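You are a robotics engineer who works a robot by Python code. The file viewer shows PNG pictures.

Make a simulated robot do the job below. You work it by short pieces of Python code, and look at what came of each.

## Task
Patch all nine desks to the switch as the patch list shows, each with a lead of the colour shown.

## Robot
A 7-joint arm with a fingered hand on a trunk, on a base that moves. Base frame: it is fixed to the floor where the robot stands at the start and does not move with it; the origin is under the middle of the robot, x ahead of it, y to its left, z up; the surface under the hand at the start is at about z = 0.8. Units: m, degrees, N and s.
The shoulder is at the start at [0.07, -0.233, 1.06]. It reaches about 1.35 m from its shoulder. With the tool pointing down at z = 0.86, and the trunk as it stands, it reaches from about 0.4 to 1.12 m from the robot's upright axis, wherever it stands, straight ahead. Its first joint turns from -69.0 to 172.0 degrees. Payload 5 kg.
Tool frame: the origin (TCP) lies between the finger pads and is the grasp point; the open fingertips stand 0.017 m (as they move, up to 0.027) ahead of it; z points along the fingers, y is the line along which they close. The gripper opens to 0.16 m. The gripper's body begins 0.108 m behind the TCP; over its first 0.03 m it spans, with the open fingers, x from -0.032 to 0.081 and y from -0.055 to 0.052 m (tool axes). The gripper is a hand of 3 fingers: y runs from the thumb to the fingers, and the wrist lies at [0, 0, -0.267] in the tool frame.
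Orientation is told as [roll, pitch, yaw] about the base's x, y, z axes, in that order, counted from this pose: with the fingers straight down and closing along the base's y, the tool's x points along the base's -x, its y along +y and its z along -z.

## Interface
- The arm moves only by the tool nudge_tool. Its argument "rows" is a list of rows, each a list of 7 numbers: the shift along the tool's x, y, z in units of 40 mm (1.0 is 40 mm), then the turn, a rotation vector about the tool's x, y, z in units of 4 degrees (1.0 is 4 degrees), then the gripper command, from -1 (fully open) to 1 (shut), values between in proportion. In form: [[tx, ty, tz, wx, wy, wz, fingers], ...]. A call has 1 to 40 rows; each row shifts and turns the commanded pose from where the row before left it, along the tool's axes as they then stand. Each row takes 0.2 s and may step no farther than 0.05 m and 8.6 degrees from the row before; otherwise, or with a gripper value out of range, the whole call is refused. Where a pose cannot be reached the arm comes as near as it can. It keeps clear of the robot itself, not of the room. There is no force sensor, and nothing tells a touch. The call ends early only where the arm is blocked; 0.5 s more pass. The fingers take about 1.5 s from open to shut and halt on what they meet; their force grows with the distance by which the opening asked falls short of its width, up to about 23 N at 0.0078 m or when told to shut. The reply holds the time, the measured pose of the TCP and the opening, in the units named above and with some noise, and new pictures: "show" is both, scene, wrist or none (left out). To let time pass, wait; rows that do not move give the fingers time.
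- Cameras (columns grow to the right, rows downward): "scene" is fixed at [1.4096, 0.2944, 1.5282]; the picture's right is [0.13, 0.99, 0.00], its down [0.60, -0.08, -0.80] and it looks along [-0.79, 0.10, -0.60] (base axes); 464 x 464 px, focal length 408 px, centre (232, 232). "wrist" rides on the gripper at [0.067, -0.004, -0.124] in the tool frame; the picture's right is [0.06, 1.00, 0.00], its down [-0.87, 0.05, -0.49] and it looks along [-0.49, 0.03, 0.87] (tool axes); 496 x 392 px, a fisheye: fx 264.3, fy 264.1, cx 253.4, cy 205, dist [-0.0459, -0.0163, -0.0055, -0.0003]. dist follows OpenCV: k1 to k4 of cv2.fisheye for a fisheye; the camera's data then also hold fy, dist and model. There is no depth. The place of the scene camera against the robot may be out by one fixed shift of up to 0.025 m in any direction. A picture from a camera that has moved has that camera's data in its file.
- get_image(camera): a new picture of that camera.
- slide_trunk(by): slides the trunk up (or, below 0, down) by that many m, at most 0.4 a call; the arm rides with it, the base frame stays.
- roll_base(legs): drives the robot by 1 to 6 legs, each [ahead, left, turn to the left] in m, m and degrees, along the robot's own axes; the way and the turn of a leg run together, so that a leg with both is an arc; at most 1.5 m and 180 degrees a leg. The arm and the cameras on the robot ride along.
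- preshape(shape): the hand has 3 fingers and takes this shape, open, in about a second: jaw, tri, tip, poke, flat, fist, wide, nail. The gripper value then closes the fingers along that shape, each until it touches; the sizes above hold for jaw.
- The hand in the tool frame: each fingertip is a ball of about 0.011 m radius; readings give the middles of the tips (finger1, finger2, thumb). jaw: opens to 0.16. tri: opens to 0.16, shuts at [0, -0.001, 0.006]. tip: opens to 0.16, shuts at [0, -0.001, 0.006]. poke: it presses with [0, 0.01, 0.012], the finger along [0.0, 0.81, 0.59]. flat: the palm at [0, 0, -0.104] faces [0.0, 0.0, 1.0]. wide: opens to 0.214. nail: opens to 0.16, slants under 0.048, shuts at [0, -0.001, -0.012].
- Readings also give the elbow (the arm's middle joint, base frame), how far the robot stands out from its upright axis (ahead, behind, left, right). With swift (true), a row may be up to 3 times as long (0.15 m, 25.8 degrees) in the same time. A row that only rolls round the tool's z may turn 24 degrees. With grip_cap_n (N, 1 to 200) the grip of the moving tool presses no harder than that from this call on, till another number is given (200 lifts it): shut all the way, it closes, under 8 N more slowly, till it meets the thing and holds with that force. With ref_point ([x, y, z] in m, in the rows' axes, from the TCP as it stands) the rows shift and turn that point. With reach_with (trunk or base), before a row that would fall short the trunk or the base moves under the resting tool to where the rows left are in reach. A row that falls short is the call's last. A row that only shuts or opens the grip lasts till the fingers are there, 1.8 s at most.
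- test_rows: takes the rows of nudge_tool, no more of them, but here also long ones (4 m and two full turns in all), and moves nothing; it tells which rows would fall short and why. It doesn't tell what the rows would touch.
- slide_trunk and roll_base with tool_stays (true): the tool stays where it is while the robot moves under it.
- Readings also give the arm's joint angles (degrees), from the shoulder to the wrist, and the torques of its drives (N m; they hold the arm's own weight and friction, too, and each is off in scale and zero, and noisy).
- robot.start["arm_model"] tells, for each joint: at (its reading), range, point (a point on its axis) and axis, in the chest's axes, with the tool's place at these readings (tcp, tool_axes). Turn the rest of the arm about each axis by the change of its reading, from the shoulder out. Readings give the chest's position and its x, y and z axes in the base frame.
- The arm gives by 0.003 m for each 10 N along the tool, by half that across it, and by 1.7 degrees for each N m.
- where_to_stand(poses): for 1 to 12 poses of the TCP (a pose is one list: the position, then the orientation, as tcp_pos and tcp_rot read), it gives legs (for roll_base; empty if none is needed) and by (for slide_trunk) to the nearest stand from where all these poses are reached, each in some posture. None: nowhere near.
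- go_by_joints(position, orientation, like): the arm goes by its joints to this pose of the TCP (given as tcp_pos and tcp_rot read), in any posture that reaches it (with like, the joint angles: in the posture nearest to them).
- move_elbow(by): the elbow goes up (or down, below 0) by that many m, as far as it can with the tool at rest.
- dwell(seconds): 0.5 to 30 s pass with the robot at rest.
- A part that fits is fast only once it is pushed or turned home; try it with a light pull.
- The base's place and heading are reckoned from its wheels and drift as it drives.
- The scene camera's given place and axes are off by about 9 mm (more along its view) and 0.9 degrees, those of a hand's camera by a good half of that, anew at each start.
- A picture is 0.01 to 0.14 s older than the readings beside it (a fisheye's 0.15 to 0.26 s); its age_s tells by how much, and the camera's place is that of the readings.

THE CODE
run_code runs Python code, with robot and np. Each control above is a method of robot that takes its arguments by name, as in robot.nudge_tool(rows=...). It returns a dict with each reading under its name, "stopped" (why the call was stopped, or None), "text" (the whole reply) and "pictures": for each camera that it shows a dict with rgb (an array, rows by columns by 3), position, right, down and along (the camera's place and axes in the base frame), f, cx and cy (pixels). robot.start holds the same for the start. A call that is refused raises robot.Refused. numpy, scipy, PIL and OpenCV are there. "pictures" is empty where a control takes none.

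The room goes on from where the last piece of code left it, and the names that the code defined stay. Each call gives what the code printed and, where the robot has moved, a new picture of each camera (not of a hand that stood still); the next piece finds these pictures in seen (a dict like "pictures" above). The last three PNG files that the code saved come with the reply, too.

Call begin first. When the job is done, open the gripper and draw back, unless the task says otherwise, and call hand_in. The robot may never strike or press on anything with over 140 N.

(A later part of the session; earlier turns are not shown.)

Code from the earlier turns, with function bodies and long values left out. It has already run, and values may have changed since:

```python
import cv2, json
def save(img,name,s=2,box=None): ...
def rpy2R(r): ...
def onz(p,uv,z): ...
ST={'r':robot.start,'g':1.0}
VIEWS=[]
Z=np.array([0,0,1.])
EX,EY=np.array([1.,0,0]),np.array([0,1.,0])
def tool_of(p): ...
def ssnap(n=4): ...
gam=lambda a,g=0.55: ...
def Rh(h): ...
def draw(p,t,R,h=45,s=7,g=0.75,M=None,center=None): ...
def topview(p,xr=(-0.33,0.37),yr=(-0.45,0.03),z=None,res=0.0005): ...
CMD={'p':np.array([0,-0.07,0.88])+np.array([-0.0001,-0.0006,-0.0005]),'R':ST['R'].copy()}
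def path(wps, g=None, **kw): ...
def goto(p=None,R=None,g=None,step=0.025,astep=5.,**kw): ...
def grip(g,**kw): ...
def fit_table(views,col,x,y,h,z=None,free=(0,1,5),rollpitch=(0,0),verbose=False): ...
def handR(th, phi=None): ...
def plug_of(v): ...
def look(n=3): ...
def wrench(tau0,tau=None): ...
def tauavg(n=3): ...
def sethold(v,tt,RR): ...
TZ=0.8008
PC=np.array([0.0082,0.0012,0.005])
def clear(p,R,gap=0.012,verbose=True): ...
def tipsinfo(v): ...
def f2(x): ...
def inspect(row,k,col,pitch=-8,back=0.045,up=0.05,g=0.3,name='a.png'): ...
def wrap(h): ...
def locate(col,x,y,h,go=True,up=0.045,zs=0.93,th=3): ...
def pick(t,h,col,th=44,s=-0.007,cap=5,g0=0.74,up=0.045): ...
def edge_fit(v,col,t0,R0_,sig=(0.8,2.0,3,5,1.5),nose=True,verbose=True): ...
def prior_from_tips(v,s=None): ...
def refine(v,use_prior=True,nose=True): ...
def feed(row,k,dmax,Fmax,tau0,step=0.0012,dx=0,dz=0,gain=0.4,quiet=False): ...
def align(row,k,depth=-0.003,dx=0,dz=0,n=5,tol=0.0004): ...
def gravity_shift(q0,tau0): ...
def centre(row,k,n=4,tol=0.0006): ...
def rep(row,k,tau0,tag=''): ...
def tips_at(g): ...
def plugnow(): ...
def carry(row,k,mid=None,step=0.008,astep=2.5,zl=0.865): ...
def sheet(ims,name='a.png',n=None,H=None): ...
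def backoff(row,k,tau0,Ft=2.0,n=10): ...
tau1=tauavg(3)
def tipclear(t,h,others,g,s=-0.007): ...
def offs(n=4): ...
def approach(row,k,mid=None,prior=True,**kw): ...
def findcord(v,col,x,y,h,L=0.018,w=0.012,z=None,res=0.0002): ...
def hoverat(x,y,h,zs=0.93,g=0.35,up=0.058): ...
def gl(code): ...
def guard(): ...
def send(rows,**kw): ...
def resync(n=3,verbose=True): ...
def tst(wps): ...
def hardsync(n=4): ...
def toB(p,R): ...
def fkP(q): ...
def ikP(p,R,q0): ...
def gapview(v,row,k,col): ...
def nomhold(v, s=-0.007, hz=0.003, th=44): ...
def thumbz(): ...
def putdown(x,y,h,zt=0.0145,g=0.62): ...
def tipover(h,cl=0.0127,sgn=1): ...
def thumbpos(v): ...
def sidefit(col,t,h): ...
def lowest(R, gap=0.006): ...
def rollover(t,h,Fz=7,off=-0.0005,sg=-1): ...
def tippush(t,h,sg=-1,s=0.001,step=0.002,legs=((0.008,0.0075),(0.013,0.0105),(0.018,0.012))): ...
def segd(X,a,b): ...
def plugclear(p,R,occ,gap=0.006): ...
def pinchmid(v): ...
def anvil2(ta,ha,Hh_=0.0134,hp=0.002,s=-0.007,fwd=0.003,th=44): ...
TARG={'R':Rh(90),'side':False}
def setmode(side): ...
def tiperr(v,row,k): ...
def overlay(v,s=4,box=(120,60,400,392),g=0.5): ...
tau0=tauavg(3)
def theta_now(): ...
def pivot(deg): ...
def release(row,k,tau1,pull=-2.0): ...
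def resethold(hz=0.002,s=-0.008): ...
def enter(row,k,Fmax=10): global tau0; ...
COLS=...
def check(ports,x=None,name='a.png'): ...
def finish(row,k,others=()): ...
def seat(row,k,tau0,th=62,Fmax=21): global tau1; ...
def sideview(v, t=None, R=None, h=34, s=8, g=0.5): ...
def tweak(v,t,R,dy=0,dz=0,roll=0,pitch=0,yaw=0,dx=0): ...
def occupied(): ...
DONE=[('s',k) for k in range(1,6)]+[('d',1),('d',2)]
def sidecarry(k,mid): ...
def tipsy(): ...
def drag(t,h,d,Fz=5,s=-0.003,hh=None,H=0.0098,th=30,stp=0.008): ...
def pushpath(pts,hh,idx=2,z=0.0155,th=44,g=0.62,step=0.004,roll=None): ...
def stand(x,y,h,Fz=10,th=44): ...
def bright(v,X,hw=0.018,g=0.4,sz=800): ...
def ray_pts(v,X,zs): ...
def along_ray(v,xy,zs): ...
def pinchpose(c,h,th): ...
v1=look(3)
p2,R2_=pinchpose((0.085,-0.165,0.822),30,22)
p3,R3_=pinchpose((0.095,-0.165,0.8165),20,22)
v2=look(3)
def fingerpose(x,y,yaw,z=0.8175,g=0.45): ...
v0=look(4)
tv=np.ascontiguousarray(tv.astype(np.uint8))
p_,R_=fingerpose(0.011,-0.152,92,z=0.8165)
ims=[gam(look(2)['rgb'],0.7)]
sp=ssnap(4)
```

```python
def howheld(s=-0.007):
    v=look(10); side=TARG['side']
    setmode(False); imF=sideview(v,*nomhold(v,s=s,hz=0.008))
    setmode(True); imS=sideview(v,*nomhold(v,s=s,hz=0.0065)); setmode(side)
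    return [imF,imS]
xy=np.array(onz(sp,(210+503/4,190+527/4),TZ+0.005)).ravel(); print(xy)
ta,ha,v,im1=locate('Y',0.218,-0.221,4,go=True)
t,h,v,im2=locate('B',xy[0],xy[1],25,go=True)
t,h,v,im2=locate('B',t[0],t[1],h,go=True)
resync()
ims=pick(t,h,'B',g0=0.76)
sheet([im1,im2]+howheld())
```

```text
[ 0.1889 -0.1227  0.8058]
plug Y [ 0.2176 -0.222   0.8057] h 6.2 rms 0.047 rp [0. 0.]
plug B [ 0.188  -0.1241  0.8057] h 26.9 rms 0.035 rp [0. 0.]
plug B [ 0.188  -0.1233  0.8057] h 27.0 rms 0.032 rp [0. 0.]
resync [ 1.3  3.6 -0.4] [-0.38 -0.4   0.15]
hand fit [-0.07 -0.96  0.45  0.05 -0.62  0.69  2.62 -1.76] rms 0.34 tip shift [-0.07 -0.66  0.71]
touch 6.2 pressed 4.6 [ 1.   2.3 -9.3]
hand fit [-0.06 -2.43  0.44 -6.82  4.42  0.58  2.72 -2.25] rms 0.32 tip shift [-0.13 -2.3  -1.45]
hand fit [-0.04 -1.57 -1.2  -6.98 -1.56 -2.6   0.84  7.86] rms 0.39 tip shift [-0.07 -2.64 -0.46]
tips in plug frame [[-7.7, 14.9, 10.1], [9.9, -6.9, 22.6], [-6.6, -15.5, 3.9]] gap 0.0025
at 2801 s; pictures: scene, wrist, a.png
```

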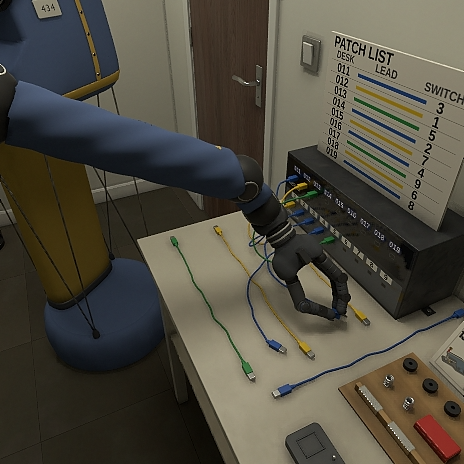

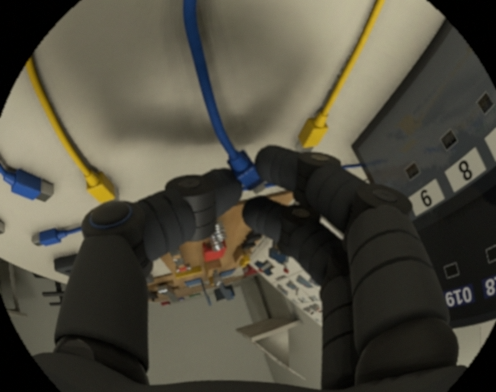

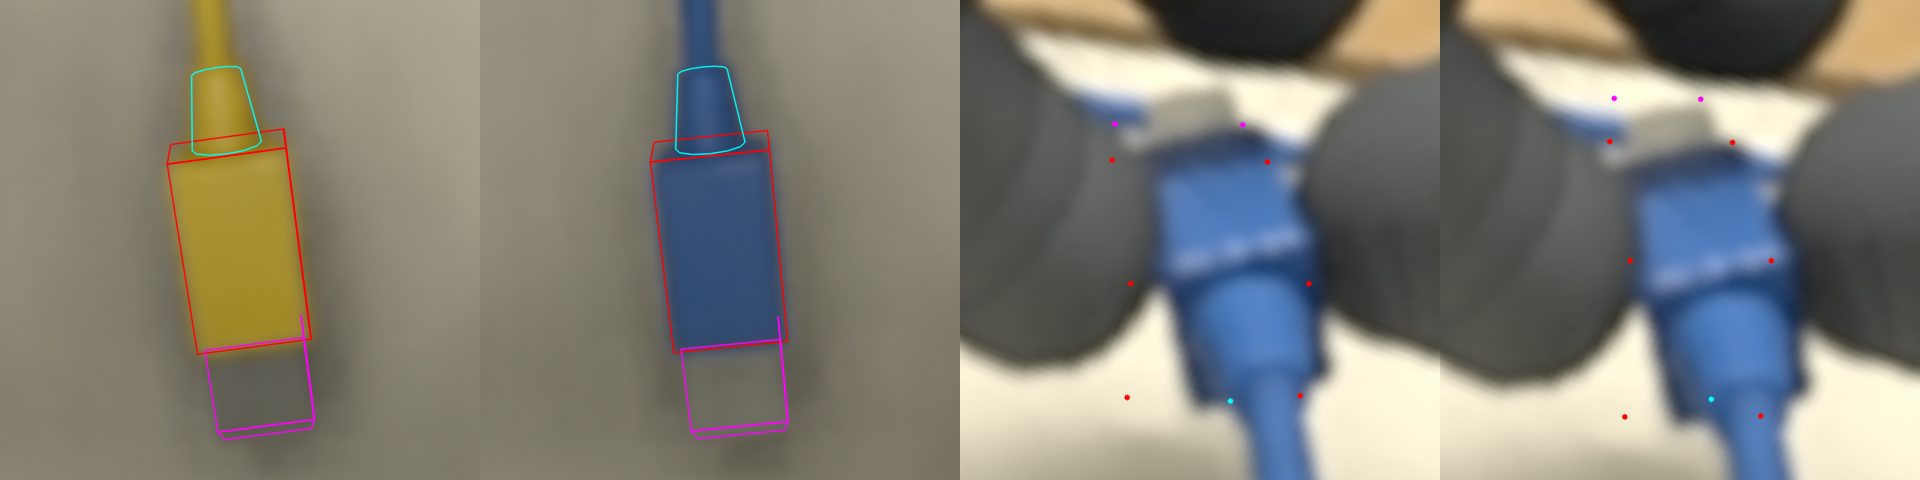

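```python
def nearview(p,n=25):
    vs=VIEWS[-n:]; return vs[int(np.argmin([np.linalg.norm(tool_of(x)[0]-p) for x in vs]))]
def cordpress(tc,hc,Fmax=17,s=-0.007,th=44):
    R=Rh(hc)@handR(th); A=Rh(hc)
    m=(np.array(ST['r']['fingertips'][0])+np.array(ST['r']['fingertips'][2]))/2
    c=np.array([tc[0],tc[1],TZ+0.0135])+A@np.array([s,-0.0012,0])
    goto(c+Z*0.03-R@m,R,step=0.008,astep=2.5)
    resync(2)
    goto(c+Z*0.012-R@m,R,step=0.004)
    for i in range(2):
        v=look(2); goto(CMD['p']+0.8*(c+Z*0.010-pinchmid(v)),step=0.002)
    tau0=tauavg(3); log=[]; ims=[]
    for i in range(24):
        v=look(2); F=wrench(tau0); e=(pinchmid(v)-c)@A
        log.append('(%.1f %.1f|%.0f)'%(e[1]*1000,e[2]*1000,F[2]))
        if i in (0,6): ims.append(sideview(v,*nomhold(v,s=s,hz=0.0065)))
        if e[2]<-0.0005 or F[2]<-Fmax: break
        goto(CMD['p']-Z*0.0011-A@(e*np.array([0.3,0.3,0])),step=0.001)
    print(' '.join(log))
    ims.append(sideview(v,*nomhold(v,s=s,hz=0.003)))
    grip(1,grip_cap_n=200)
    v=look(3); print('F',np.round(wrench(tau0),1),'tips %.1f'%(1000*np.linalg.norm(v['tips'][0]-v['tips'][2])))
    goto(CMD['p']+Z*0.03,step=0.005)
    v=look(12); ims.append(sideview(v,*nomhold(v,s=s,hz=0.003)))
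    return v,ims
vc=nearview(np.array([0.23,-0.22,0.864]))
tc,hc=findcord(vc,'Y',0.155,-0.227,3)
setmode(True)
v,ims=cordpress(tc,hc)
sheet(ims)
```

```text
cord [ 0.155  -0.2269  0.8057] h 1.9 res 0.09
resync [ 1.9 -4.1  1.2] [0.2  0.04 0.19]
(0.3 10.1|-0) (-0.3 10.5|0) (-0.2 9.1|0) (-0.3 7.4|-1) (0.8 7.2|-0) (0.4 5.4|0) (-0.4 4.9|-0) (-0.6 3.2|-0) (0.4 3.0|-2) (-0.6 1.2|-1) (-0.1 -2.2|-1)
F [ 0.6  0.4 -0.8] tips 30.1
at 2826 s; pictures: scene, wrist, a.png
```

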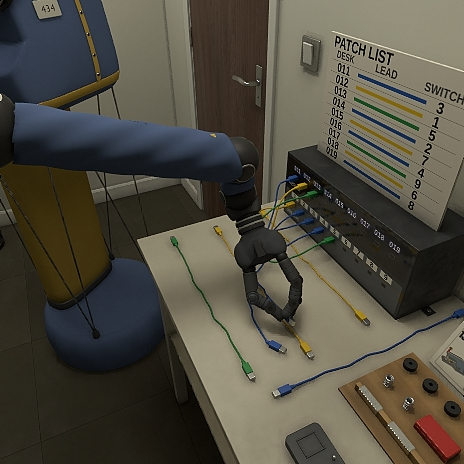

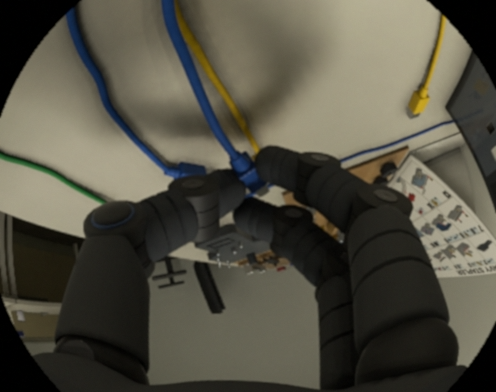

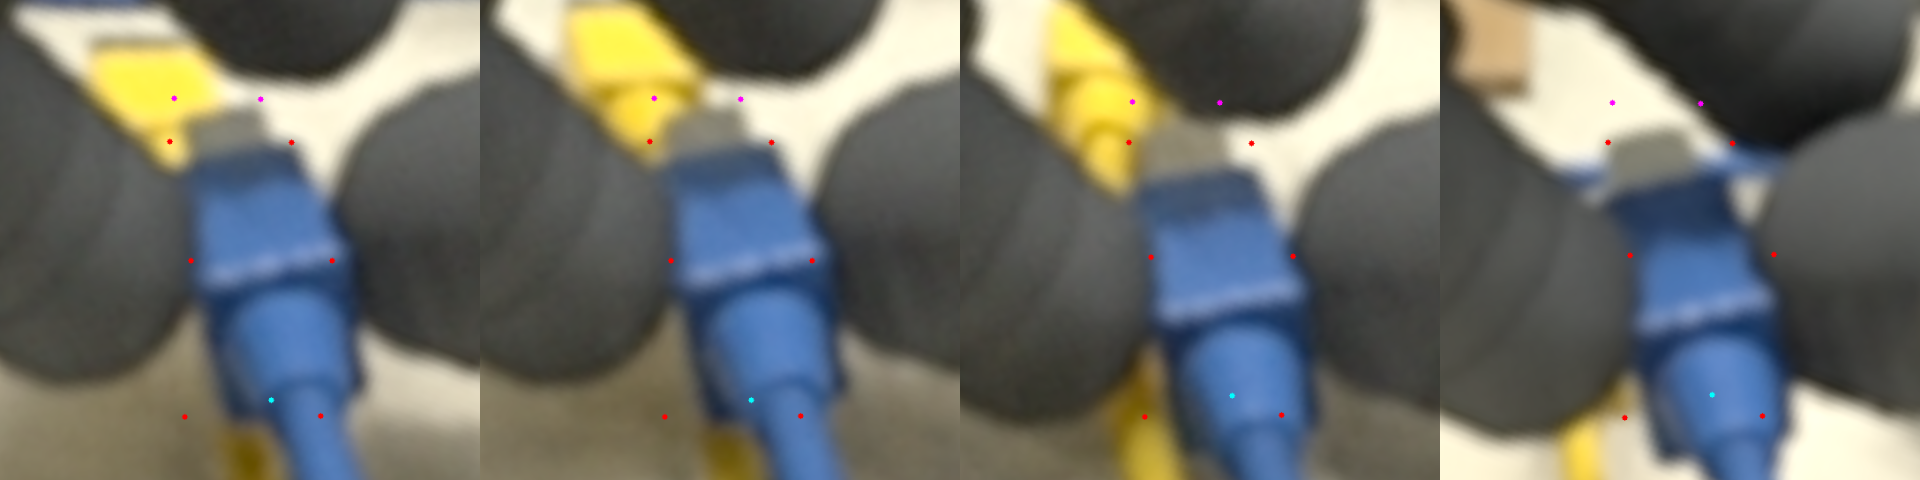

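```python
def anvil2(ta,ha,hp=0.002,s=-0.007,fwd=0.003,th=44,Fmax=16,cap=3.5):
    Hh_=0.0134 if TARG['side'] else 0.0098
    R=Rh(ha)@handR(th); A=Rh(ha)
    m=(np.array(ST['r']['fingertips'][0])+np.array(ST['r']['fingertips'][2]))/2
    zt=TZ+0.0098+Hh_/2+hp
    c=np.array([ta[0],ta[1],zt])+A@np.array([s+fwd,-0.0012,0])
    goto(c+Z*0.022-R@m,R,step=0.008,astep=2.5)
    resync(2)
    goto(c+Z*0.011-R@m,R,step=0.004)
    for i in range(2):
        v=look(2); goto(CMD['p']+0.8*(c+Z*0.009-pinchmid(v)),step=0.002)
    tau0=tauavg(3); ims=[draw(v,ta,A,40,6)]; log=[]; eased=False
    for i in range(22):
        v=look(2); F=wrench(tau0); e=(pinchmid(v)-c)@A
        log.append('(%.1f %.1f|%.0f)'%(e[1]*1000,e[2]*1000,F[2]))
        if e[2]<0.0003 or F[2]<-Fmax: break
        if F[2]<-4 and not eased: grip(1,grip_cap_n=cap); eased=True
        goto(CMD['p']-Z*0.001-A@(e*np.array([0.3,0.3,0])),step=0.001)
    print(' '.join(log))
    ims.append(sideview(v,*nomhold(v,s=s,hz=0.003)))
    grip(1,grip_cap_n=200)
    v=look(3); print('F',np.round(wrench(tau0),1),'tips %.1f'%(1000*np.linalg.norm(v['tips'][0]-v['tips'][2])))
    goto(CMD['p']+Z*0.03,step=0.005)
    v=look(12); ims.append(sideview(v,*nomhold(v,s=s,hz=0.003)))
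    return v,ims
grip(1,grip_cap_n=6)
v=look(6)
ta2,Rq,rms=[fit_table([v],'Y',ta[0],ta[1],ha,verbose=True)[i] for i in (0,1,-1)] if False else (ta,None,None)
goto(CMD['p']+Z*0.035+EX*0.03+EY*0.02,step=0.008)
v=look(6)
o=fit_table([v],'Y',ta[0],ta[1],ha,verbose=True); print(o)
sheet([draw(v,ta,Rh(ha),50,5),draw(v,o[0],[x for x in o if np.shape(x)==(3,3)][0],50,5)])
```

```text
plug Y [ 0.2317 -0.2228  0.8057] h -0.4 rms 0.204 rp [0. 0.]
(array([ 0.2317, -0.2228,  0.8057]), array([[ 1.    ,  0.0078,  0.    ],
       [-0.0078,  1.    ,  0.    ],
       [ 0.    ,  0.    ,  1.    ]]), np.float64(-0.44433839618027604), np.float64(0.20405205140080063))
at 2830 s; pictures: scene, wrist, a.png
```

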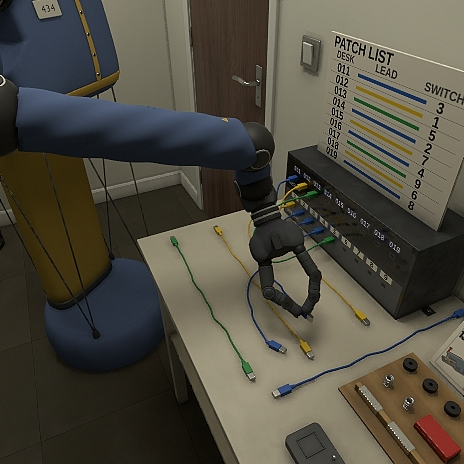

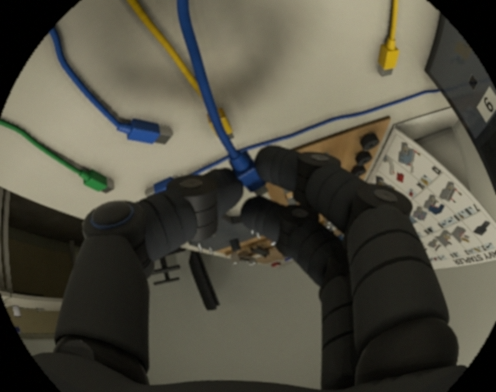

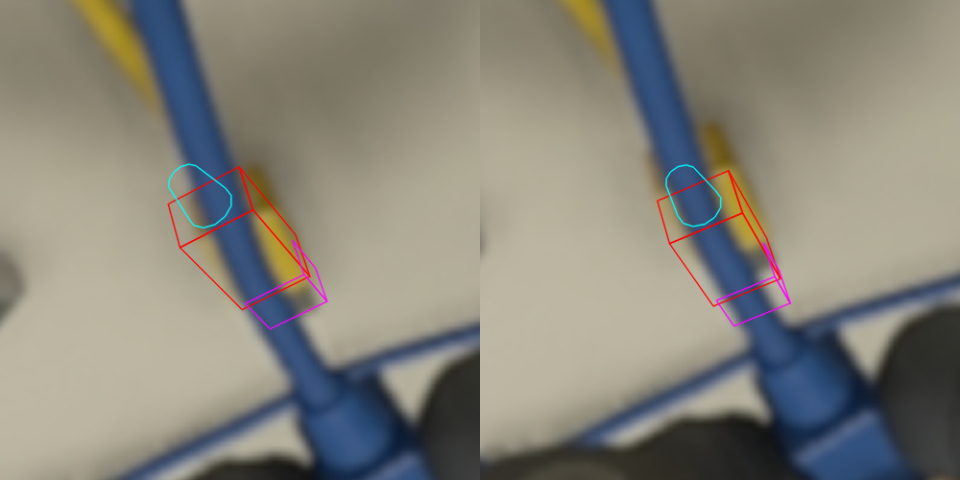

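```python
goto(CMD['p']-EY*0.035+EX*0.02,step=0.008)
v=look(6)
o=fit_table([v],'Y',ta[0],ta[1]+0.002,-1,verbose=True)
imA=draw(v,o[0],o[1],40,6)
if o[3]<0.09:
    ta,ha=o[0],o[2]
    v,ims=anvil2(ta,ha)
    sheet([imA]+ims)
else: sheet([imA])
```

```text
plug Y [ 0.2178 -0.2201  0.8057] h -1.9 rms 0.081 rp [0. 0.]
resync [-3.   1.1 -0.6] [-0.12  0.12 -0.08]
(-0.3 9.7|0) (0.4 8.1|0) (-0.9 6.7|0) (-0.7 6.1|-2) (-0.6 6.2|-2) (-0.9 6.3|-4) (1.0 6.3|-5) (0.8 4.0|-4) (0.2 3.2|-5) (-0.1 3.1|-5) (0.1 1.9|-8) (0.3 1.1|-8) (-0.2 0.2|-11)
F [ 0.7  1.7 -8.8] tips 28.9
at 2859 s; pictures: scene, wrist, a.png
```

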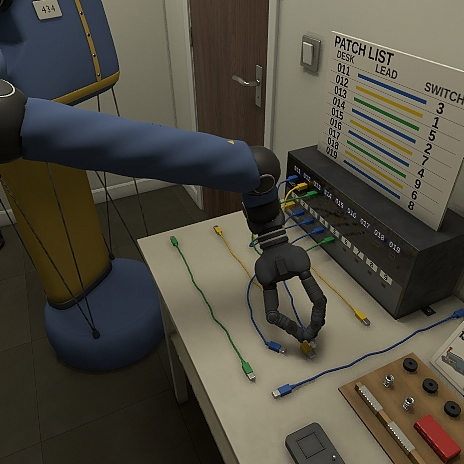

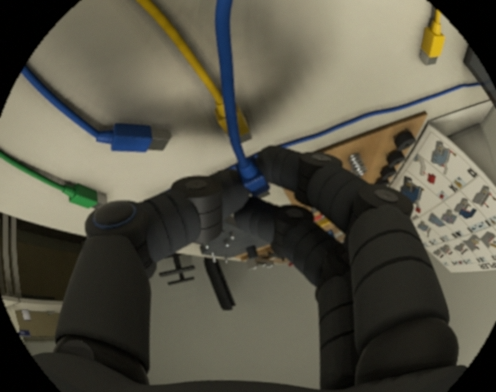

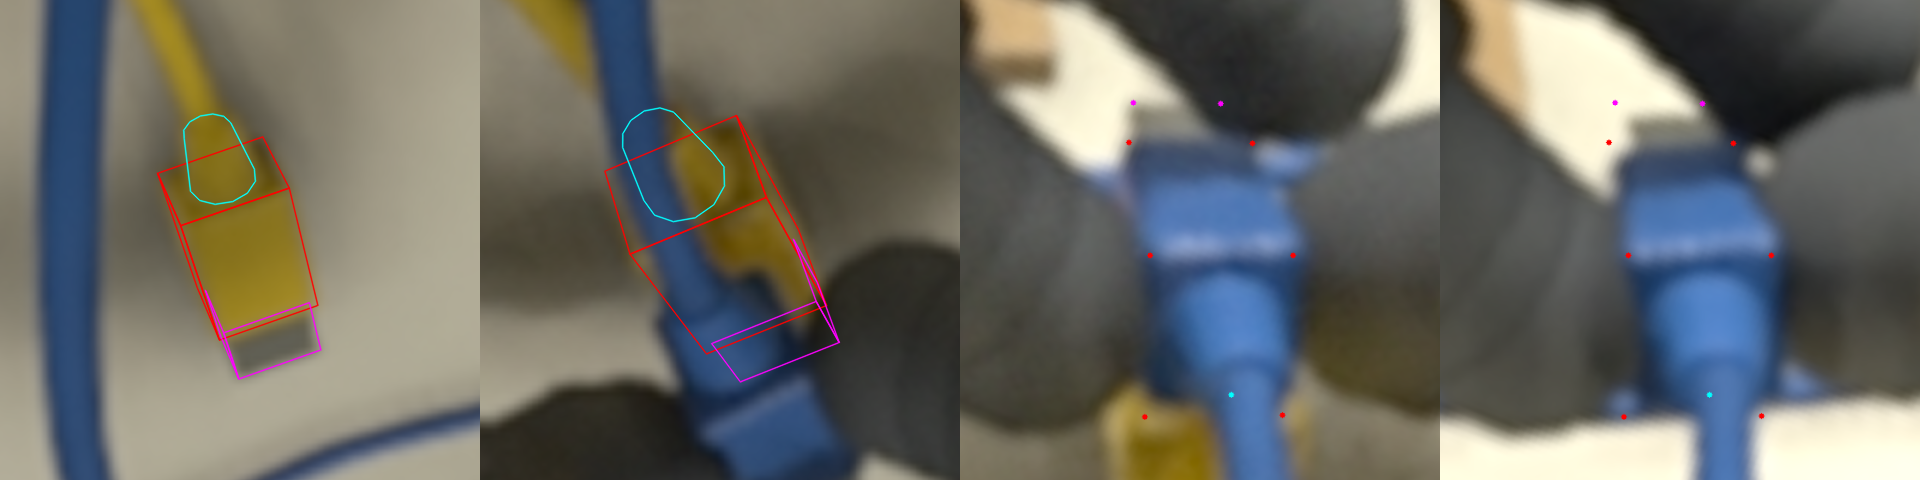

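```python
t0_,Rn=nomhold(v,s=-0.005,hz=0.0025)
o=edge_fit(v,'B',t0_,Rn,nose=False)
sethold(v,o[0],o[1]); tipsinfo(v)
sheet([sideview(v)],'b.png',H=544)
v=sidecarry(4,[(0.08,-0.19,0.96,65,30),(0.0,-0.16,0.965,90,75)])
tipsy()
```

```text
edge fit [-0.68  0.24 -5.65  3.02  0.88] tip shift [-0.04 -0.37 -1.06] fr0.2 fr0.0 fr0.1 fr-0.4 re0.1 re0.0 re-0.1 re-0.0 re-0.2 re0.1
tips in plug frame [[-4.5, 13.2, 0.9], [7.9, -11.3, 16.5], [-5.7, -15.3, 2.9]] gap 0.0013
[(np.float64(23.2), 'tpip', 'scord', 4), (np.float64(26.8), 'tpip', 'scord', 5)]
resync [0.9 0.1 0.8] [-0.1   0.23 -0.58]
aligned 8 [-0.4  -0.1  -0.24] [-0.1  0.   0.1]
8 [-0.4 -3.2 -0.3]
tip centres y [-33.4 -19.9 -33. ] nail y [-24.6 -11.1 -24.2]
at 2881 s; pictures: scene, wrist, b.png, a.png
```

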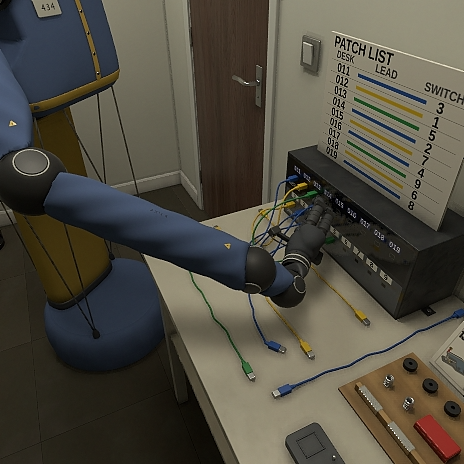

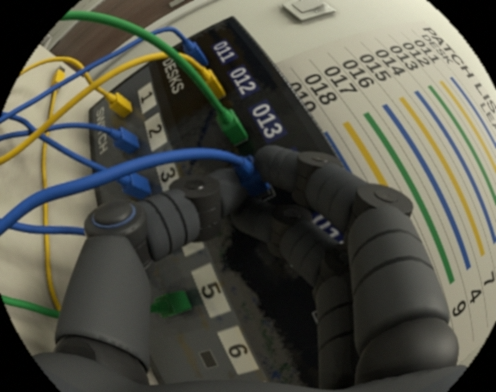

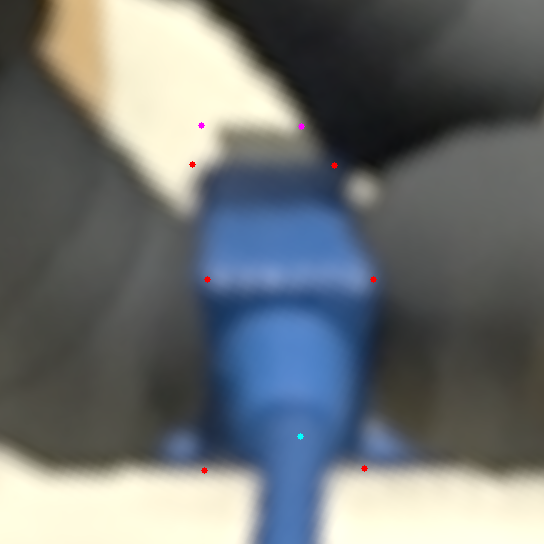

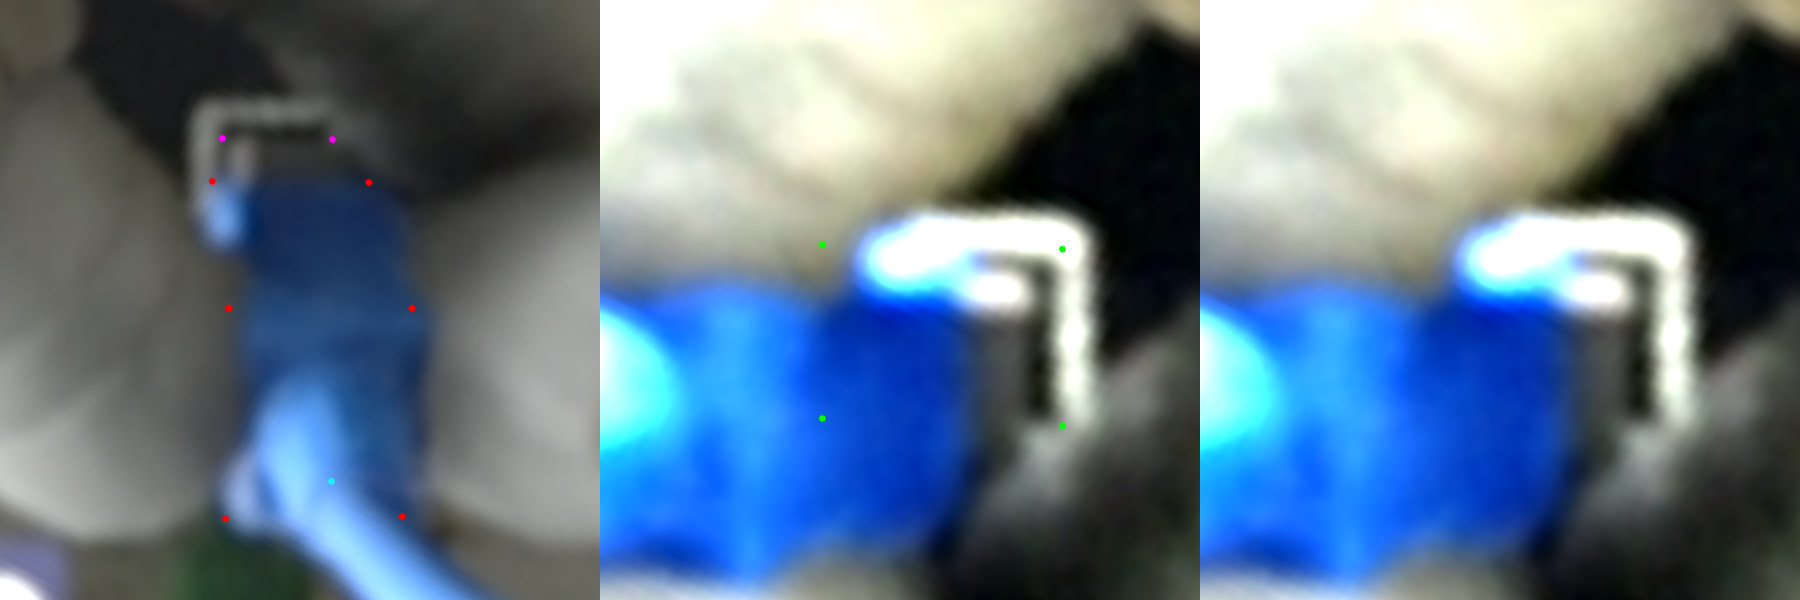

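```python
tq,Rq=plug_of(v); tweak(v,tq,Rq,dy=-0.8)
align('d',4,depth=-0.002)
e=enter('d',4); tipsy()
```

```text
aligned 8 [-0.12  0.1   0.07] [-0.2  0.   0.1]
feed (-0.1 -1.9 0.2|0 -0 0) (0.2 0.1 0.3|-0 -0 -0) (0.2 0.1 0.3|-0 0 0) (0.7 1.5 0.2|-1 1 1) (0.6 2.2 -0.6|-1 2 -0) (0.9 3.3 -0.7|-0 3 1) (0.9 3.9 -0.5|0 3 1) (0.6 6.1 -0.5|0 2 1) (1.2 6.7 -0.3|0 4 1)
depth 6.7 theta 47.3
tip centres y [-24.3 -11.6 -22.8] nail y [-15.5  -2.9 -14. ]
at 2899 s; pictures: scene, wrist, a.png
```

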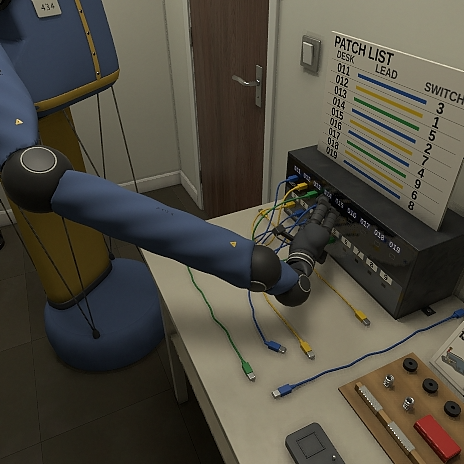

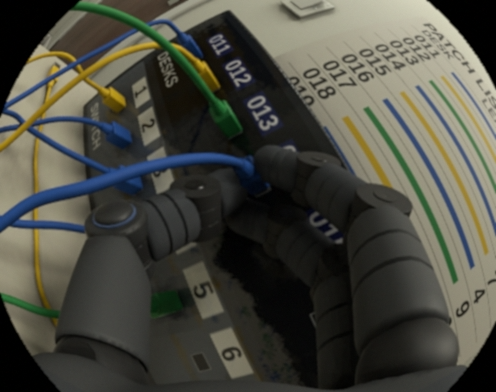

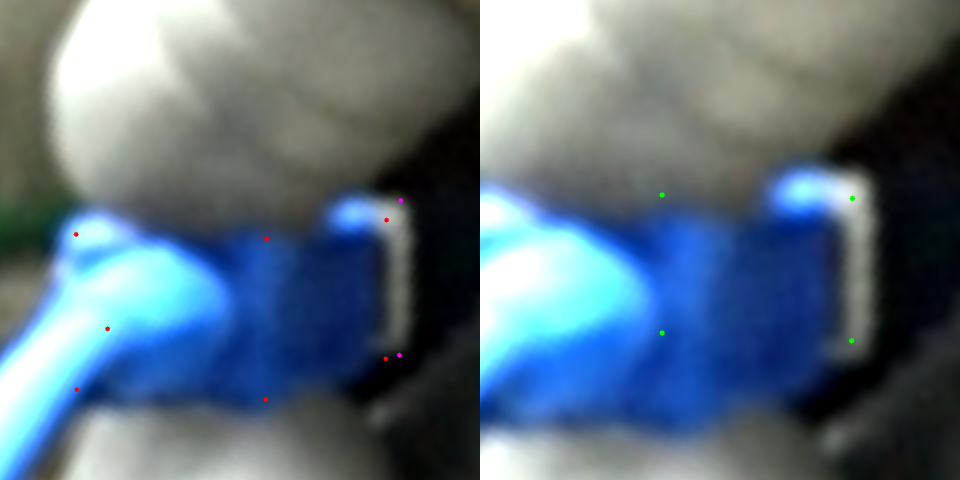

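```python
def unroll_inspect(k):
    a_=CMD['p'].copy(); a_[2]=1.01; a_[1]=min(a_[1],-0.12); a_[0]+=0.02
    side=TARG['side']; setmode(False)
    path([(a_,CMD['R'],0.015,3),(a_+np.array([0,0,0.02]),Rh(90)@handR(40),0.015,4)])
    resync()
    inspect('d',k,COLS[('d',k)])
e=seat('d',4,tau0,th=70); print(e); tipsy()
if e[1]>0.0124:
    release('d',4,tau1,pull=-3)
    unroll_inspect(4)
```

```text
backoff F [0.5 2.9 0.3]
centred 9 [ 0.4  6.2 -0.6]
feed (0.5 6.2 -0.5|0 0 0) (-0.5 6.3 -0.4|-1 1 0) (-0.1 6.7 -0.5|-1 4 -0) (1.0 7.5 -0.1|1 8 1) (0.8 7.8 -0.4|-0 8 -0) (0.2 8.4 -0.5|-1 9 0) (0.3 9.3 -0.7|-1 11 -1) (-0.4 12.0 -0.5|-1 10 1) (-0.3 12.3 -0.3|-0 13 1) (0.2 12.7 -0.5|1 17 -1) (0.5 13.0 -0.5|2 17 -1) (0.6 13.1 -0.5|2 21 -2) (0.5 13.3 -0.5|0 22 -2)
[ 0.0006  0.0132 -0.0005]
tip centres y [-16.7 -11.5 -16.2] nail y [-5.5 -0.3 -5. ]
pull (0.6 13.3 -0.5|0 22 -2) (0.5 13.1 -0.5|-2 15 2) (0.3 12.9 -0.6|-2 9 1) (0.3 12.9 -0.6|-3 9 1) (0.2 12.6 -0.6|-1 4 1) (-0.1 12.3 -0.6|-3 -2 1) (-0.1 12.3 -0.6|-1 -3 2)
resync [2.6 1.1 0.5] [ 0.36 -0.28  0.38]
hand fit [ 0.38 -0.01  0.02 -0.14 -0.51  0.86  0.7  -0.  ] rms 0.28 tip shift [0.38 0.36 0.24]
d 4 nf 8 gap mm 0.6
at 2957 s; pictures: scene, wrist, b.png, a.png
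```

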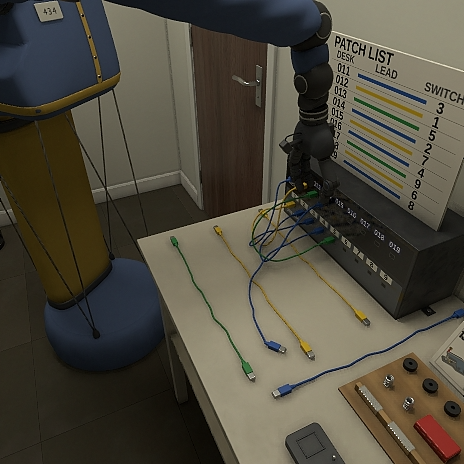

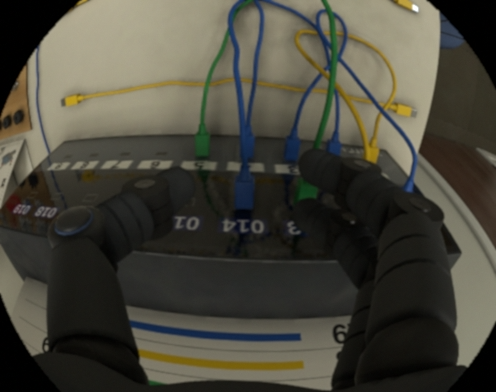

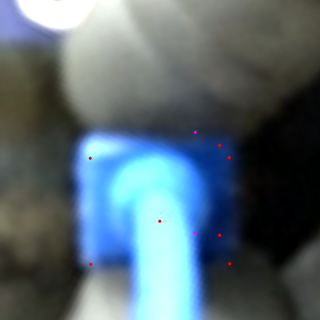

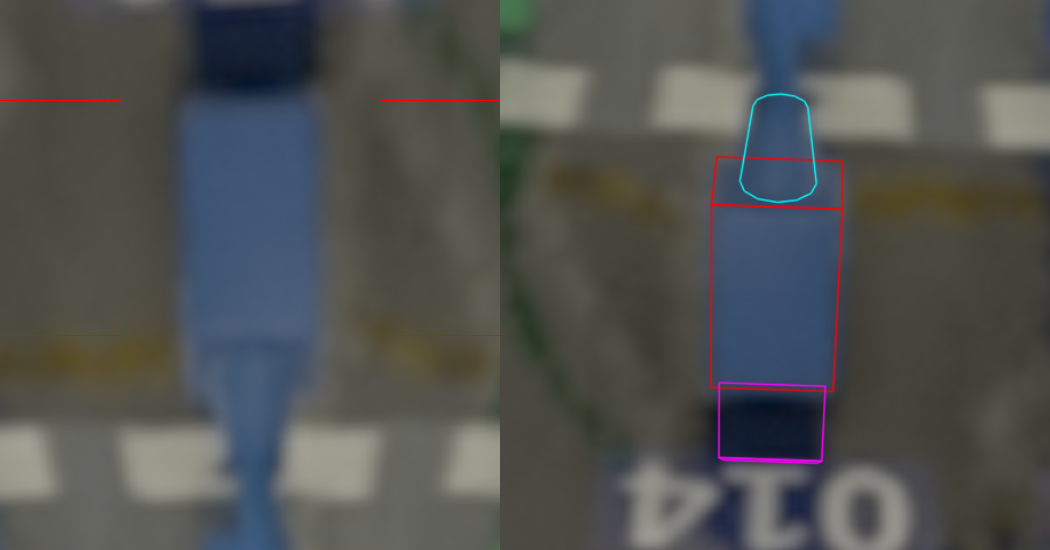

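```python
DONE.append(('d',4))
ta,ha,v,im1=locate('G',-0.233,-0.3495,180,go=True,zs=1.04); ha=wrap(ha)
resync()
t,h,v,im2=locate('Y',-0.224,-0.221,180,go=True); h=wrap(h)
tv=topview(v,(-0.30,-0.08),(-0.32,-0.10),res=0.0004)
ims=pick(t,h,'Y',g0=0.75)
sheet([im1,im2,tv]+howheld(),H=380)
```

```text
plug G [-0.2341 -0.3495  0.8057] h 179.7 rms 0.031 rp [0. 0.]
resync [-1.9  2.  -2.6] [ 0.01  0.15 -0.11]
plug Y [-0.2252 -0.221   0.8057] h 178.2 rms 0.046 rp [0. 0.]
hand fit [-0.    1.2   0.65 -0.52  0.31  0.52 -0.14 -1.8 ] rms 0.19 tip shift [-0.    1.42  0.52]
touch 5.9 pressed 4.0 [-1.3 -1.4 -9.9]
hand fit [ 0.14 -0.03  2.54 11.51  1.98  1.98  1.91 -2.19] rms 0.27 tip shift [0.11 0.89 1.78]
hand fit [ 0.01  0.16  1.98 -2.54  0.32 -0.58 -1.67  2.64] rms 0.18 tip shift [ 0.01 -0.09  1.85]
tips in plug frame [[-12.8, 6.5, -1.0], [5.4, -5.0, 18.1], [-8.9, -10.7, 7.6]] gap 0.0
Traceback (most recent call last):
  File "code193", line 6, in <module>
    ims=pick(t,h,'Y',g0=0.75)
  File "code77", line 19, in pick
    if np.linalg.norm(v['tips'][0]-v['tips'][2])<0.027: raise RuntimeError('nothing held')
                                                        ^^^^^^^^^^^^^^^^^^^^^^^^^^^^^^^^^^
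RuntimeError: nothing held
at 2994 s; pictures: scene, wrist
```

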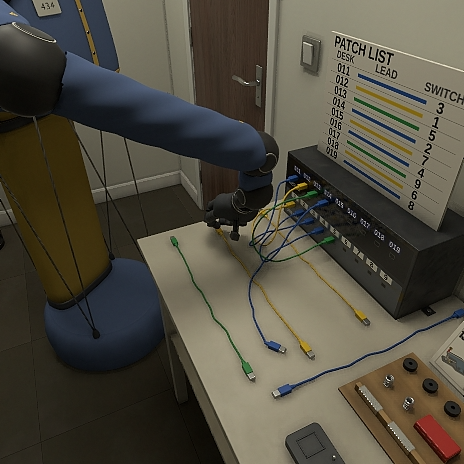

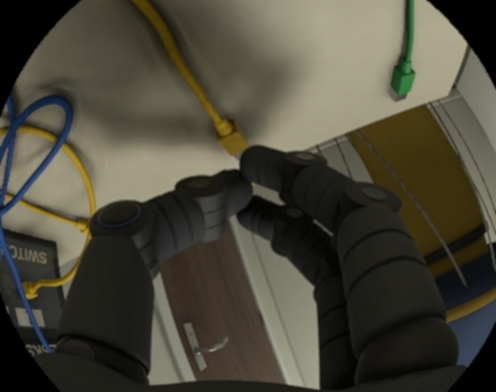

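```python
def retry(col,t,h):
    grip(0.74,grip_cap_n=200)
    goto(CMD['p']+Z*0.03,step=0.01)
    t,h,v,im=locate(col,t[0],t[1],h,go=True); h=wrap(h)
    resync(); return t,h,v,im
t,h,v,im2=retry('Y',t,h)
ims=pick(t,h,'Y',g0=0.76)
sheet([im2]+howheld(),H=480)
```

```text
plug Y [-0.2258 -0.2192  0.8057] h 179.4 rms 0.042 rp [0. 0.]
resync [ 3.  -0.7  2.5] [-0.18  0.18 -0.  ]
hand fit [ 0.    0.39  1.13 -0.27  0.2   0.16  0.42 -1.89] rms 0.17 tip shift [0.   0.46 1.05]
touch 5.6 pressed 4.3 [  0.5  -0.3 -11.6]
hand fit [ 0.02  0.12 -0.69 -1.67  1.21  3.03  2.43 -1.8 ] rms 0.24 tip shift [-0.02  1.41 -1.22]
hand fit [-0.   -1.11 -2.43  0.85  4.92 -2.31  0.94 -2.73] rms 0.27 tip shift [-0.11 -2.08 -4.54]
tips in plug frame [[-7.9, 15.1, 7.6], [6.9, -4.2, 26.4], [-8.1, -17.5, 9.3]] gap 0.0021
at 3023 s; pictures: scene, wrist, a.png
```

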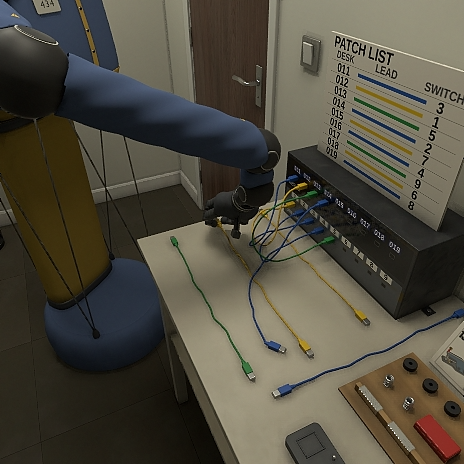

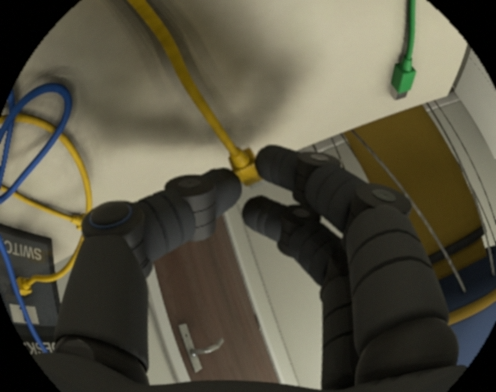

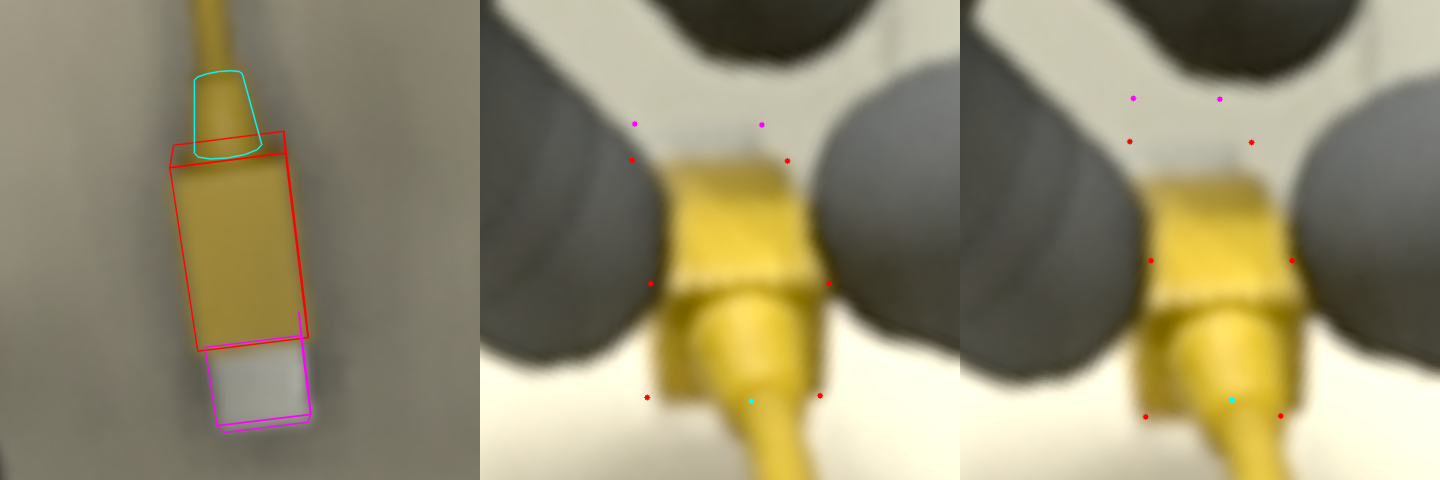

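```python
setmode(False)
v,ims=anvil2(ta,ha,hp=0.002,Fmax=12,cap=5)
sheet(ims)
```

```text
resync [-0.4  1.2 -0.3] [-0.17 -0.41 -0.14]
(1.0 8.5|1) (1.0 8.2|-2) (-0.9 7.2|-3) (-0.0 7.5|-4) (-0.3 7.3|-5) (-0.3 7.0|-6) (-0.3 6.7|-7) (1.5 6.4|-10) (1.1 4.9|-8) (0.6 3.4|-8) (-0.1 2.9|-8) (0.1 2.6|-9) (0.3 2.4|-14)
F [  0.6  -0.7 -10.6] tips 30.5
at 3050 s; pictures: scene, wrist, a.png
```

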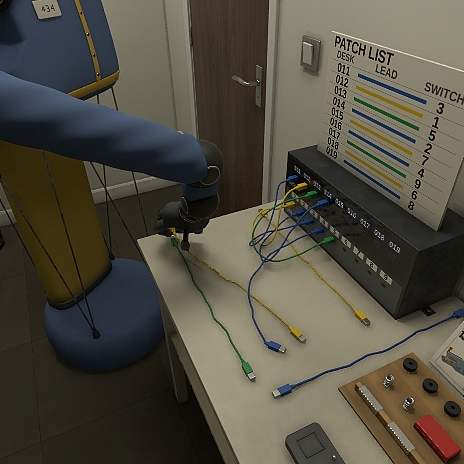

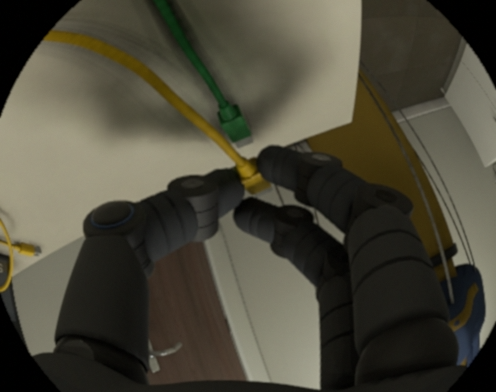

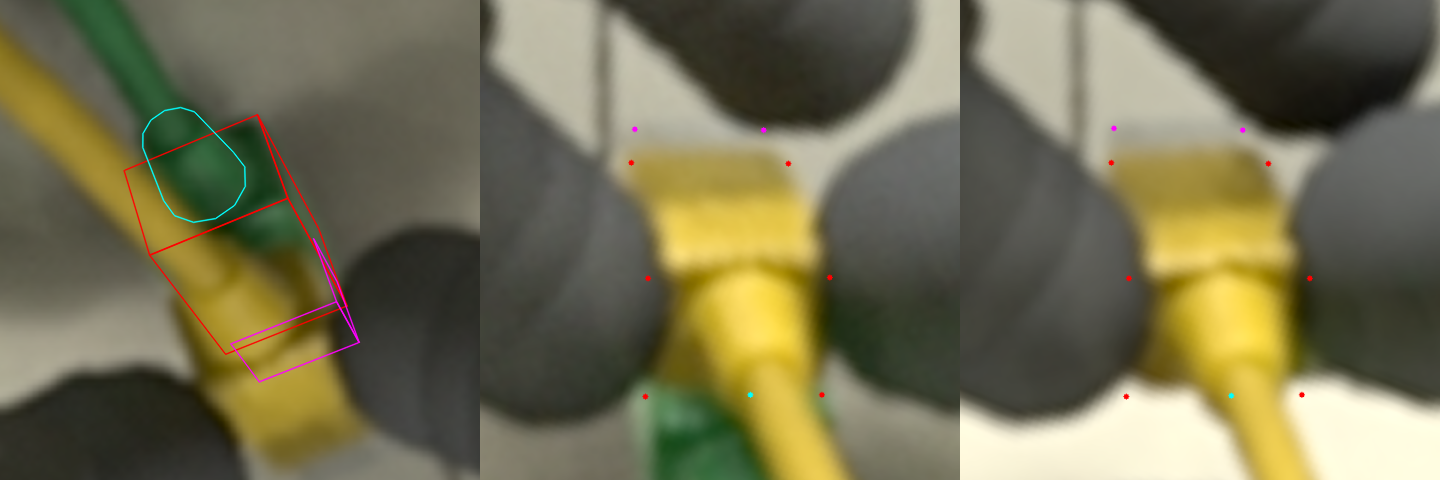

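```python
v=resethold(hz=0.002,s=-0.008)
v=approach('s',6,mid=[(-0.14,-0.33,0.92,150),(0.04,-0.24,0.92,100)],zl=0.885,prior=False)
```

```text
tips in plug frame [[-8.1, 14.1, 0.9], [5.4, -8.9, 19.1], [-7.9, -17.0, 3.1]] gap 0.0019
edge fit [-0.15 -0.3  -0.94  1.43  0.09] tip shift [-0.01 -0.11 -0.91] fr0.0 fr0.0 fr-0.0 fr0.0 re0.0 re0.1 re-0.0 re-0.1 re-0.2 re0.2
tips in plug frame [[-8.3, 14.2, 1.0], [4.9, -8.7, 19.5], [-8.4, -16.6, 3.3]] gap 0.0013
aligned 8 [-0.36  0.88  0.27] [-0.1  0.3 -0.1]
edge fit [ 0.22 -0.01 -1.33  0.04  2.92] tip shift [-0.03  1.46 -0.04] fr0.0 fr-0.0 fr-0.1 fr0.1 re0.0 re0.1 re-0.0 re-0.1 re-0.1 re-0.2 no0.2
tips in plug frame [[-7.6, 14.2, 1.1], [4.5, -9.4, 19.5], [-9.3, -16.5, 3.2]] gap 0.0013
aligned 8 [-0.29 -0.08 -0.12] [-0.2  0.1  0.3]
at 3073 s; pictures: scene, wrist, a.png
```

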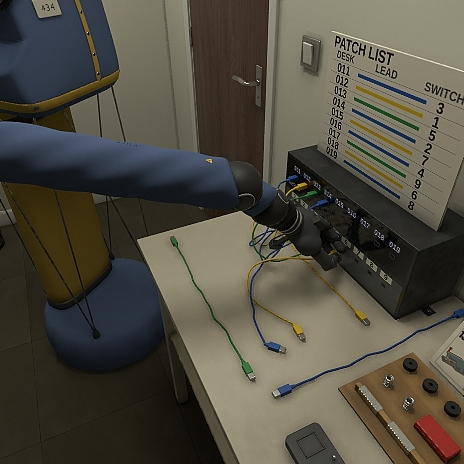

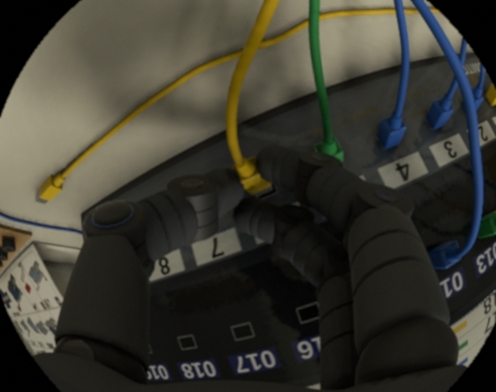

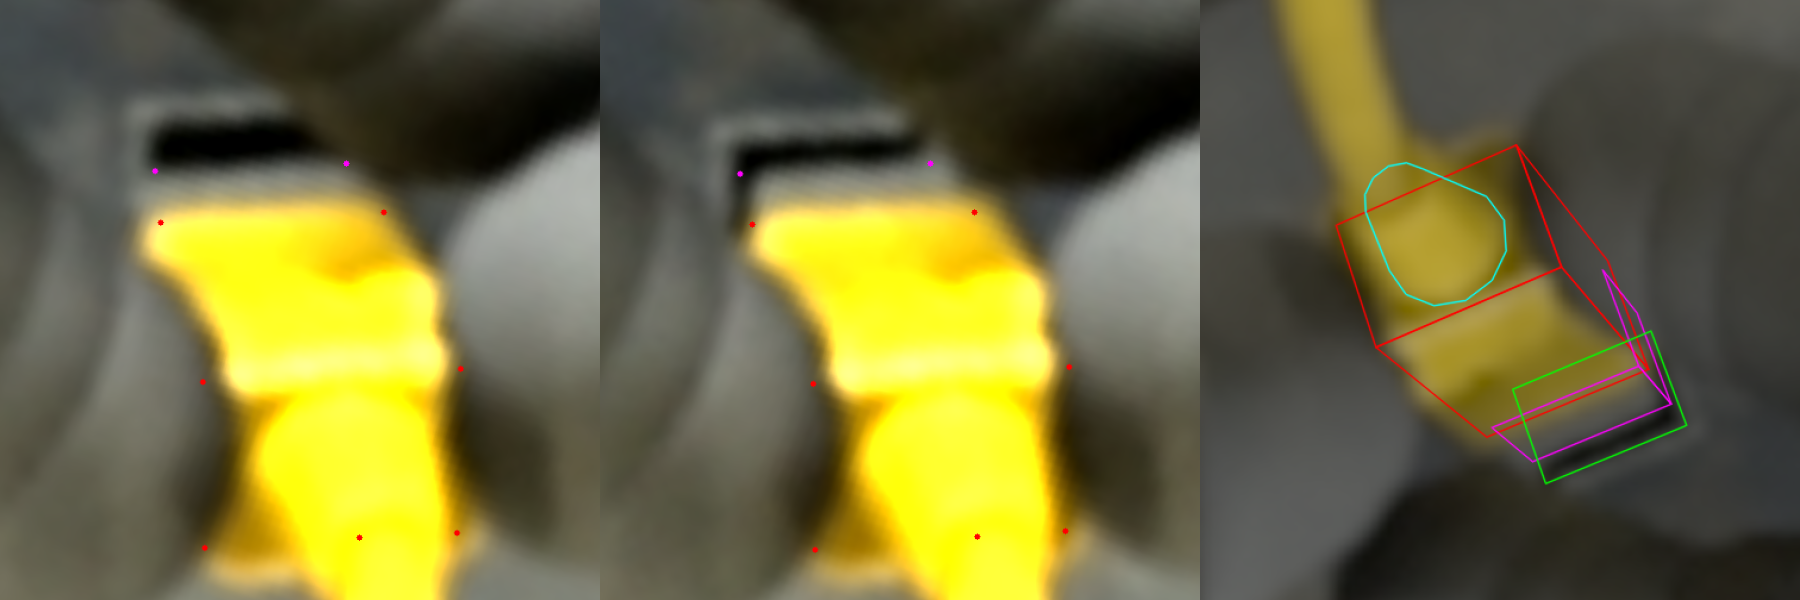

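```python
tq,Rq=plug_of(v); tweak(v,tq,Rq,yaw=-1.0)
align('s',6)
e=enter('s',6)
if e[1]>0.0045:
    v=finish('s',6,[('s',5)])
```

```text
aligned 8 [-0.17  0.87  0.27] [ 0.3 -0.  -0.2]
feed (-0.2 -2.2 0.2|0 -0 -0) (-0.6 -2.1 0.8|-0 -0 0) (-0.2 -0.0 -0.7|0 0 -0) (0.6 0.4 0.0|1 0 -0) (0.4 1.0 -0.2|0 1 -0) (0.1 2.2 0.4|-0 2 0) (0.2 2.3 -0.1|-0 5 -1) (0.6 2.6 -0.5|0 7 -1) (0.0 3.5 -0.1|-1 8 -1) (0.6 4.2 -0.3|1 9 -2) (0.7 6.3 0.4|1 8 -1) (1.1 6.8 0.1|0 10 -1)
depth 7.3 theta 45.5
backoff F [-2.1  1.3  0.2]
centred 7 [0.1 6.4 0.3]
feed (0.2 6.5 0.6|-0 -0 -1) (0.1 6.8 0.4|-1 2 0) (0.1 7.2 0.4|-1 5 -0) (0.1 7.4 -0.1|-1 7 -2) (0.2 8.1 -0.5|-2 10 -3) (0.2 8.6 0.3|-1 10 -2) (0.1 9.3 0.5|-0 11 -1) (0.3 9.6 0.6|1 12 -1) (0.2 12.9 0.8|0 9 -1) (0.0 13.5 0.9|-0 9 -1) (0.1 13.6 0.8|1 11 -1) (0.0 13.9 0.7|0 13 -1) (0.1 14.1 0.9|1 16 0) (0.7 14.6 0.3|3 20 -1) (0.5 14.8 0.4|1 21 -0) (0.5 15.1 0.2|2 25 -3)
pull (0.6 15.1 0.1|2 25 -2) (0.4 14.7 0.5|-0 17 1) (0.3 14.4 0.9|-2 12 2) (0.2 14.1 1.0|-2 7 1) (0.1 13.8 1.4|-2 3 3) (0.1 13.4 1.3|-1 -1 1) (-0.0 12.9 1.2|-2 -5 2)
resync [-0.8 -0.6  0.1] [-0.    0.4   0.14]
s 6 gap 0.0 rms 0.14; s 5 gap 0.5 rms 0.19;
at 3151 s; pictures: scene, wrist, b.png, a.png
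```

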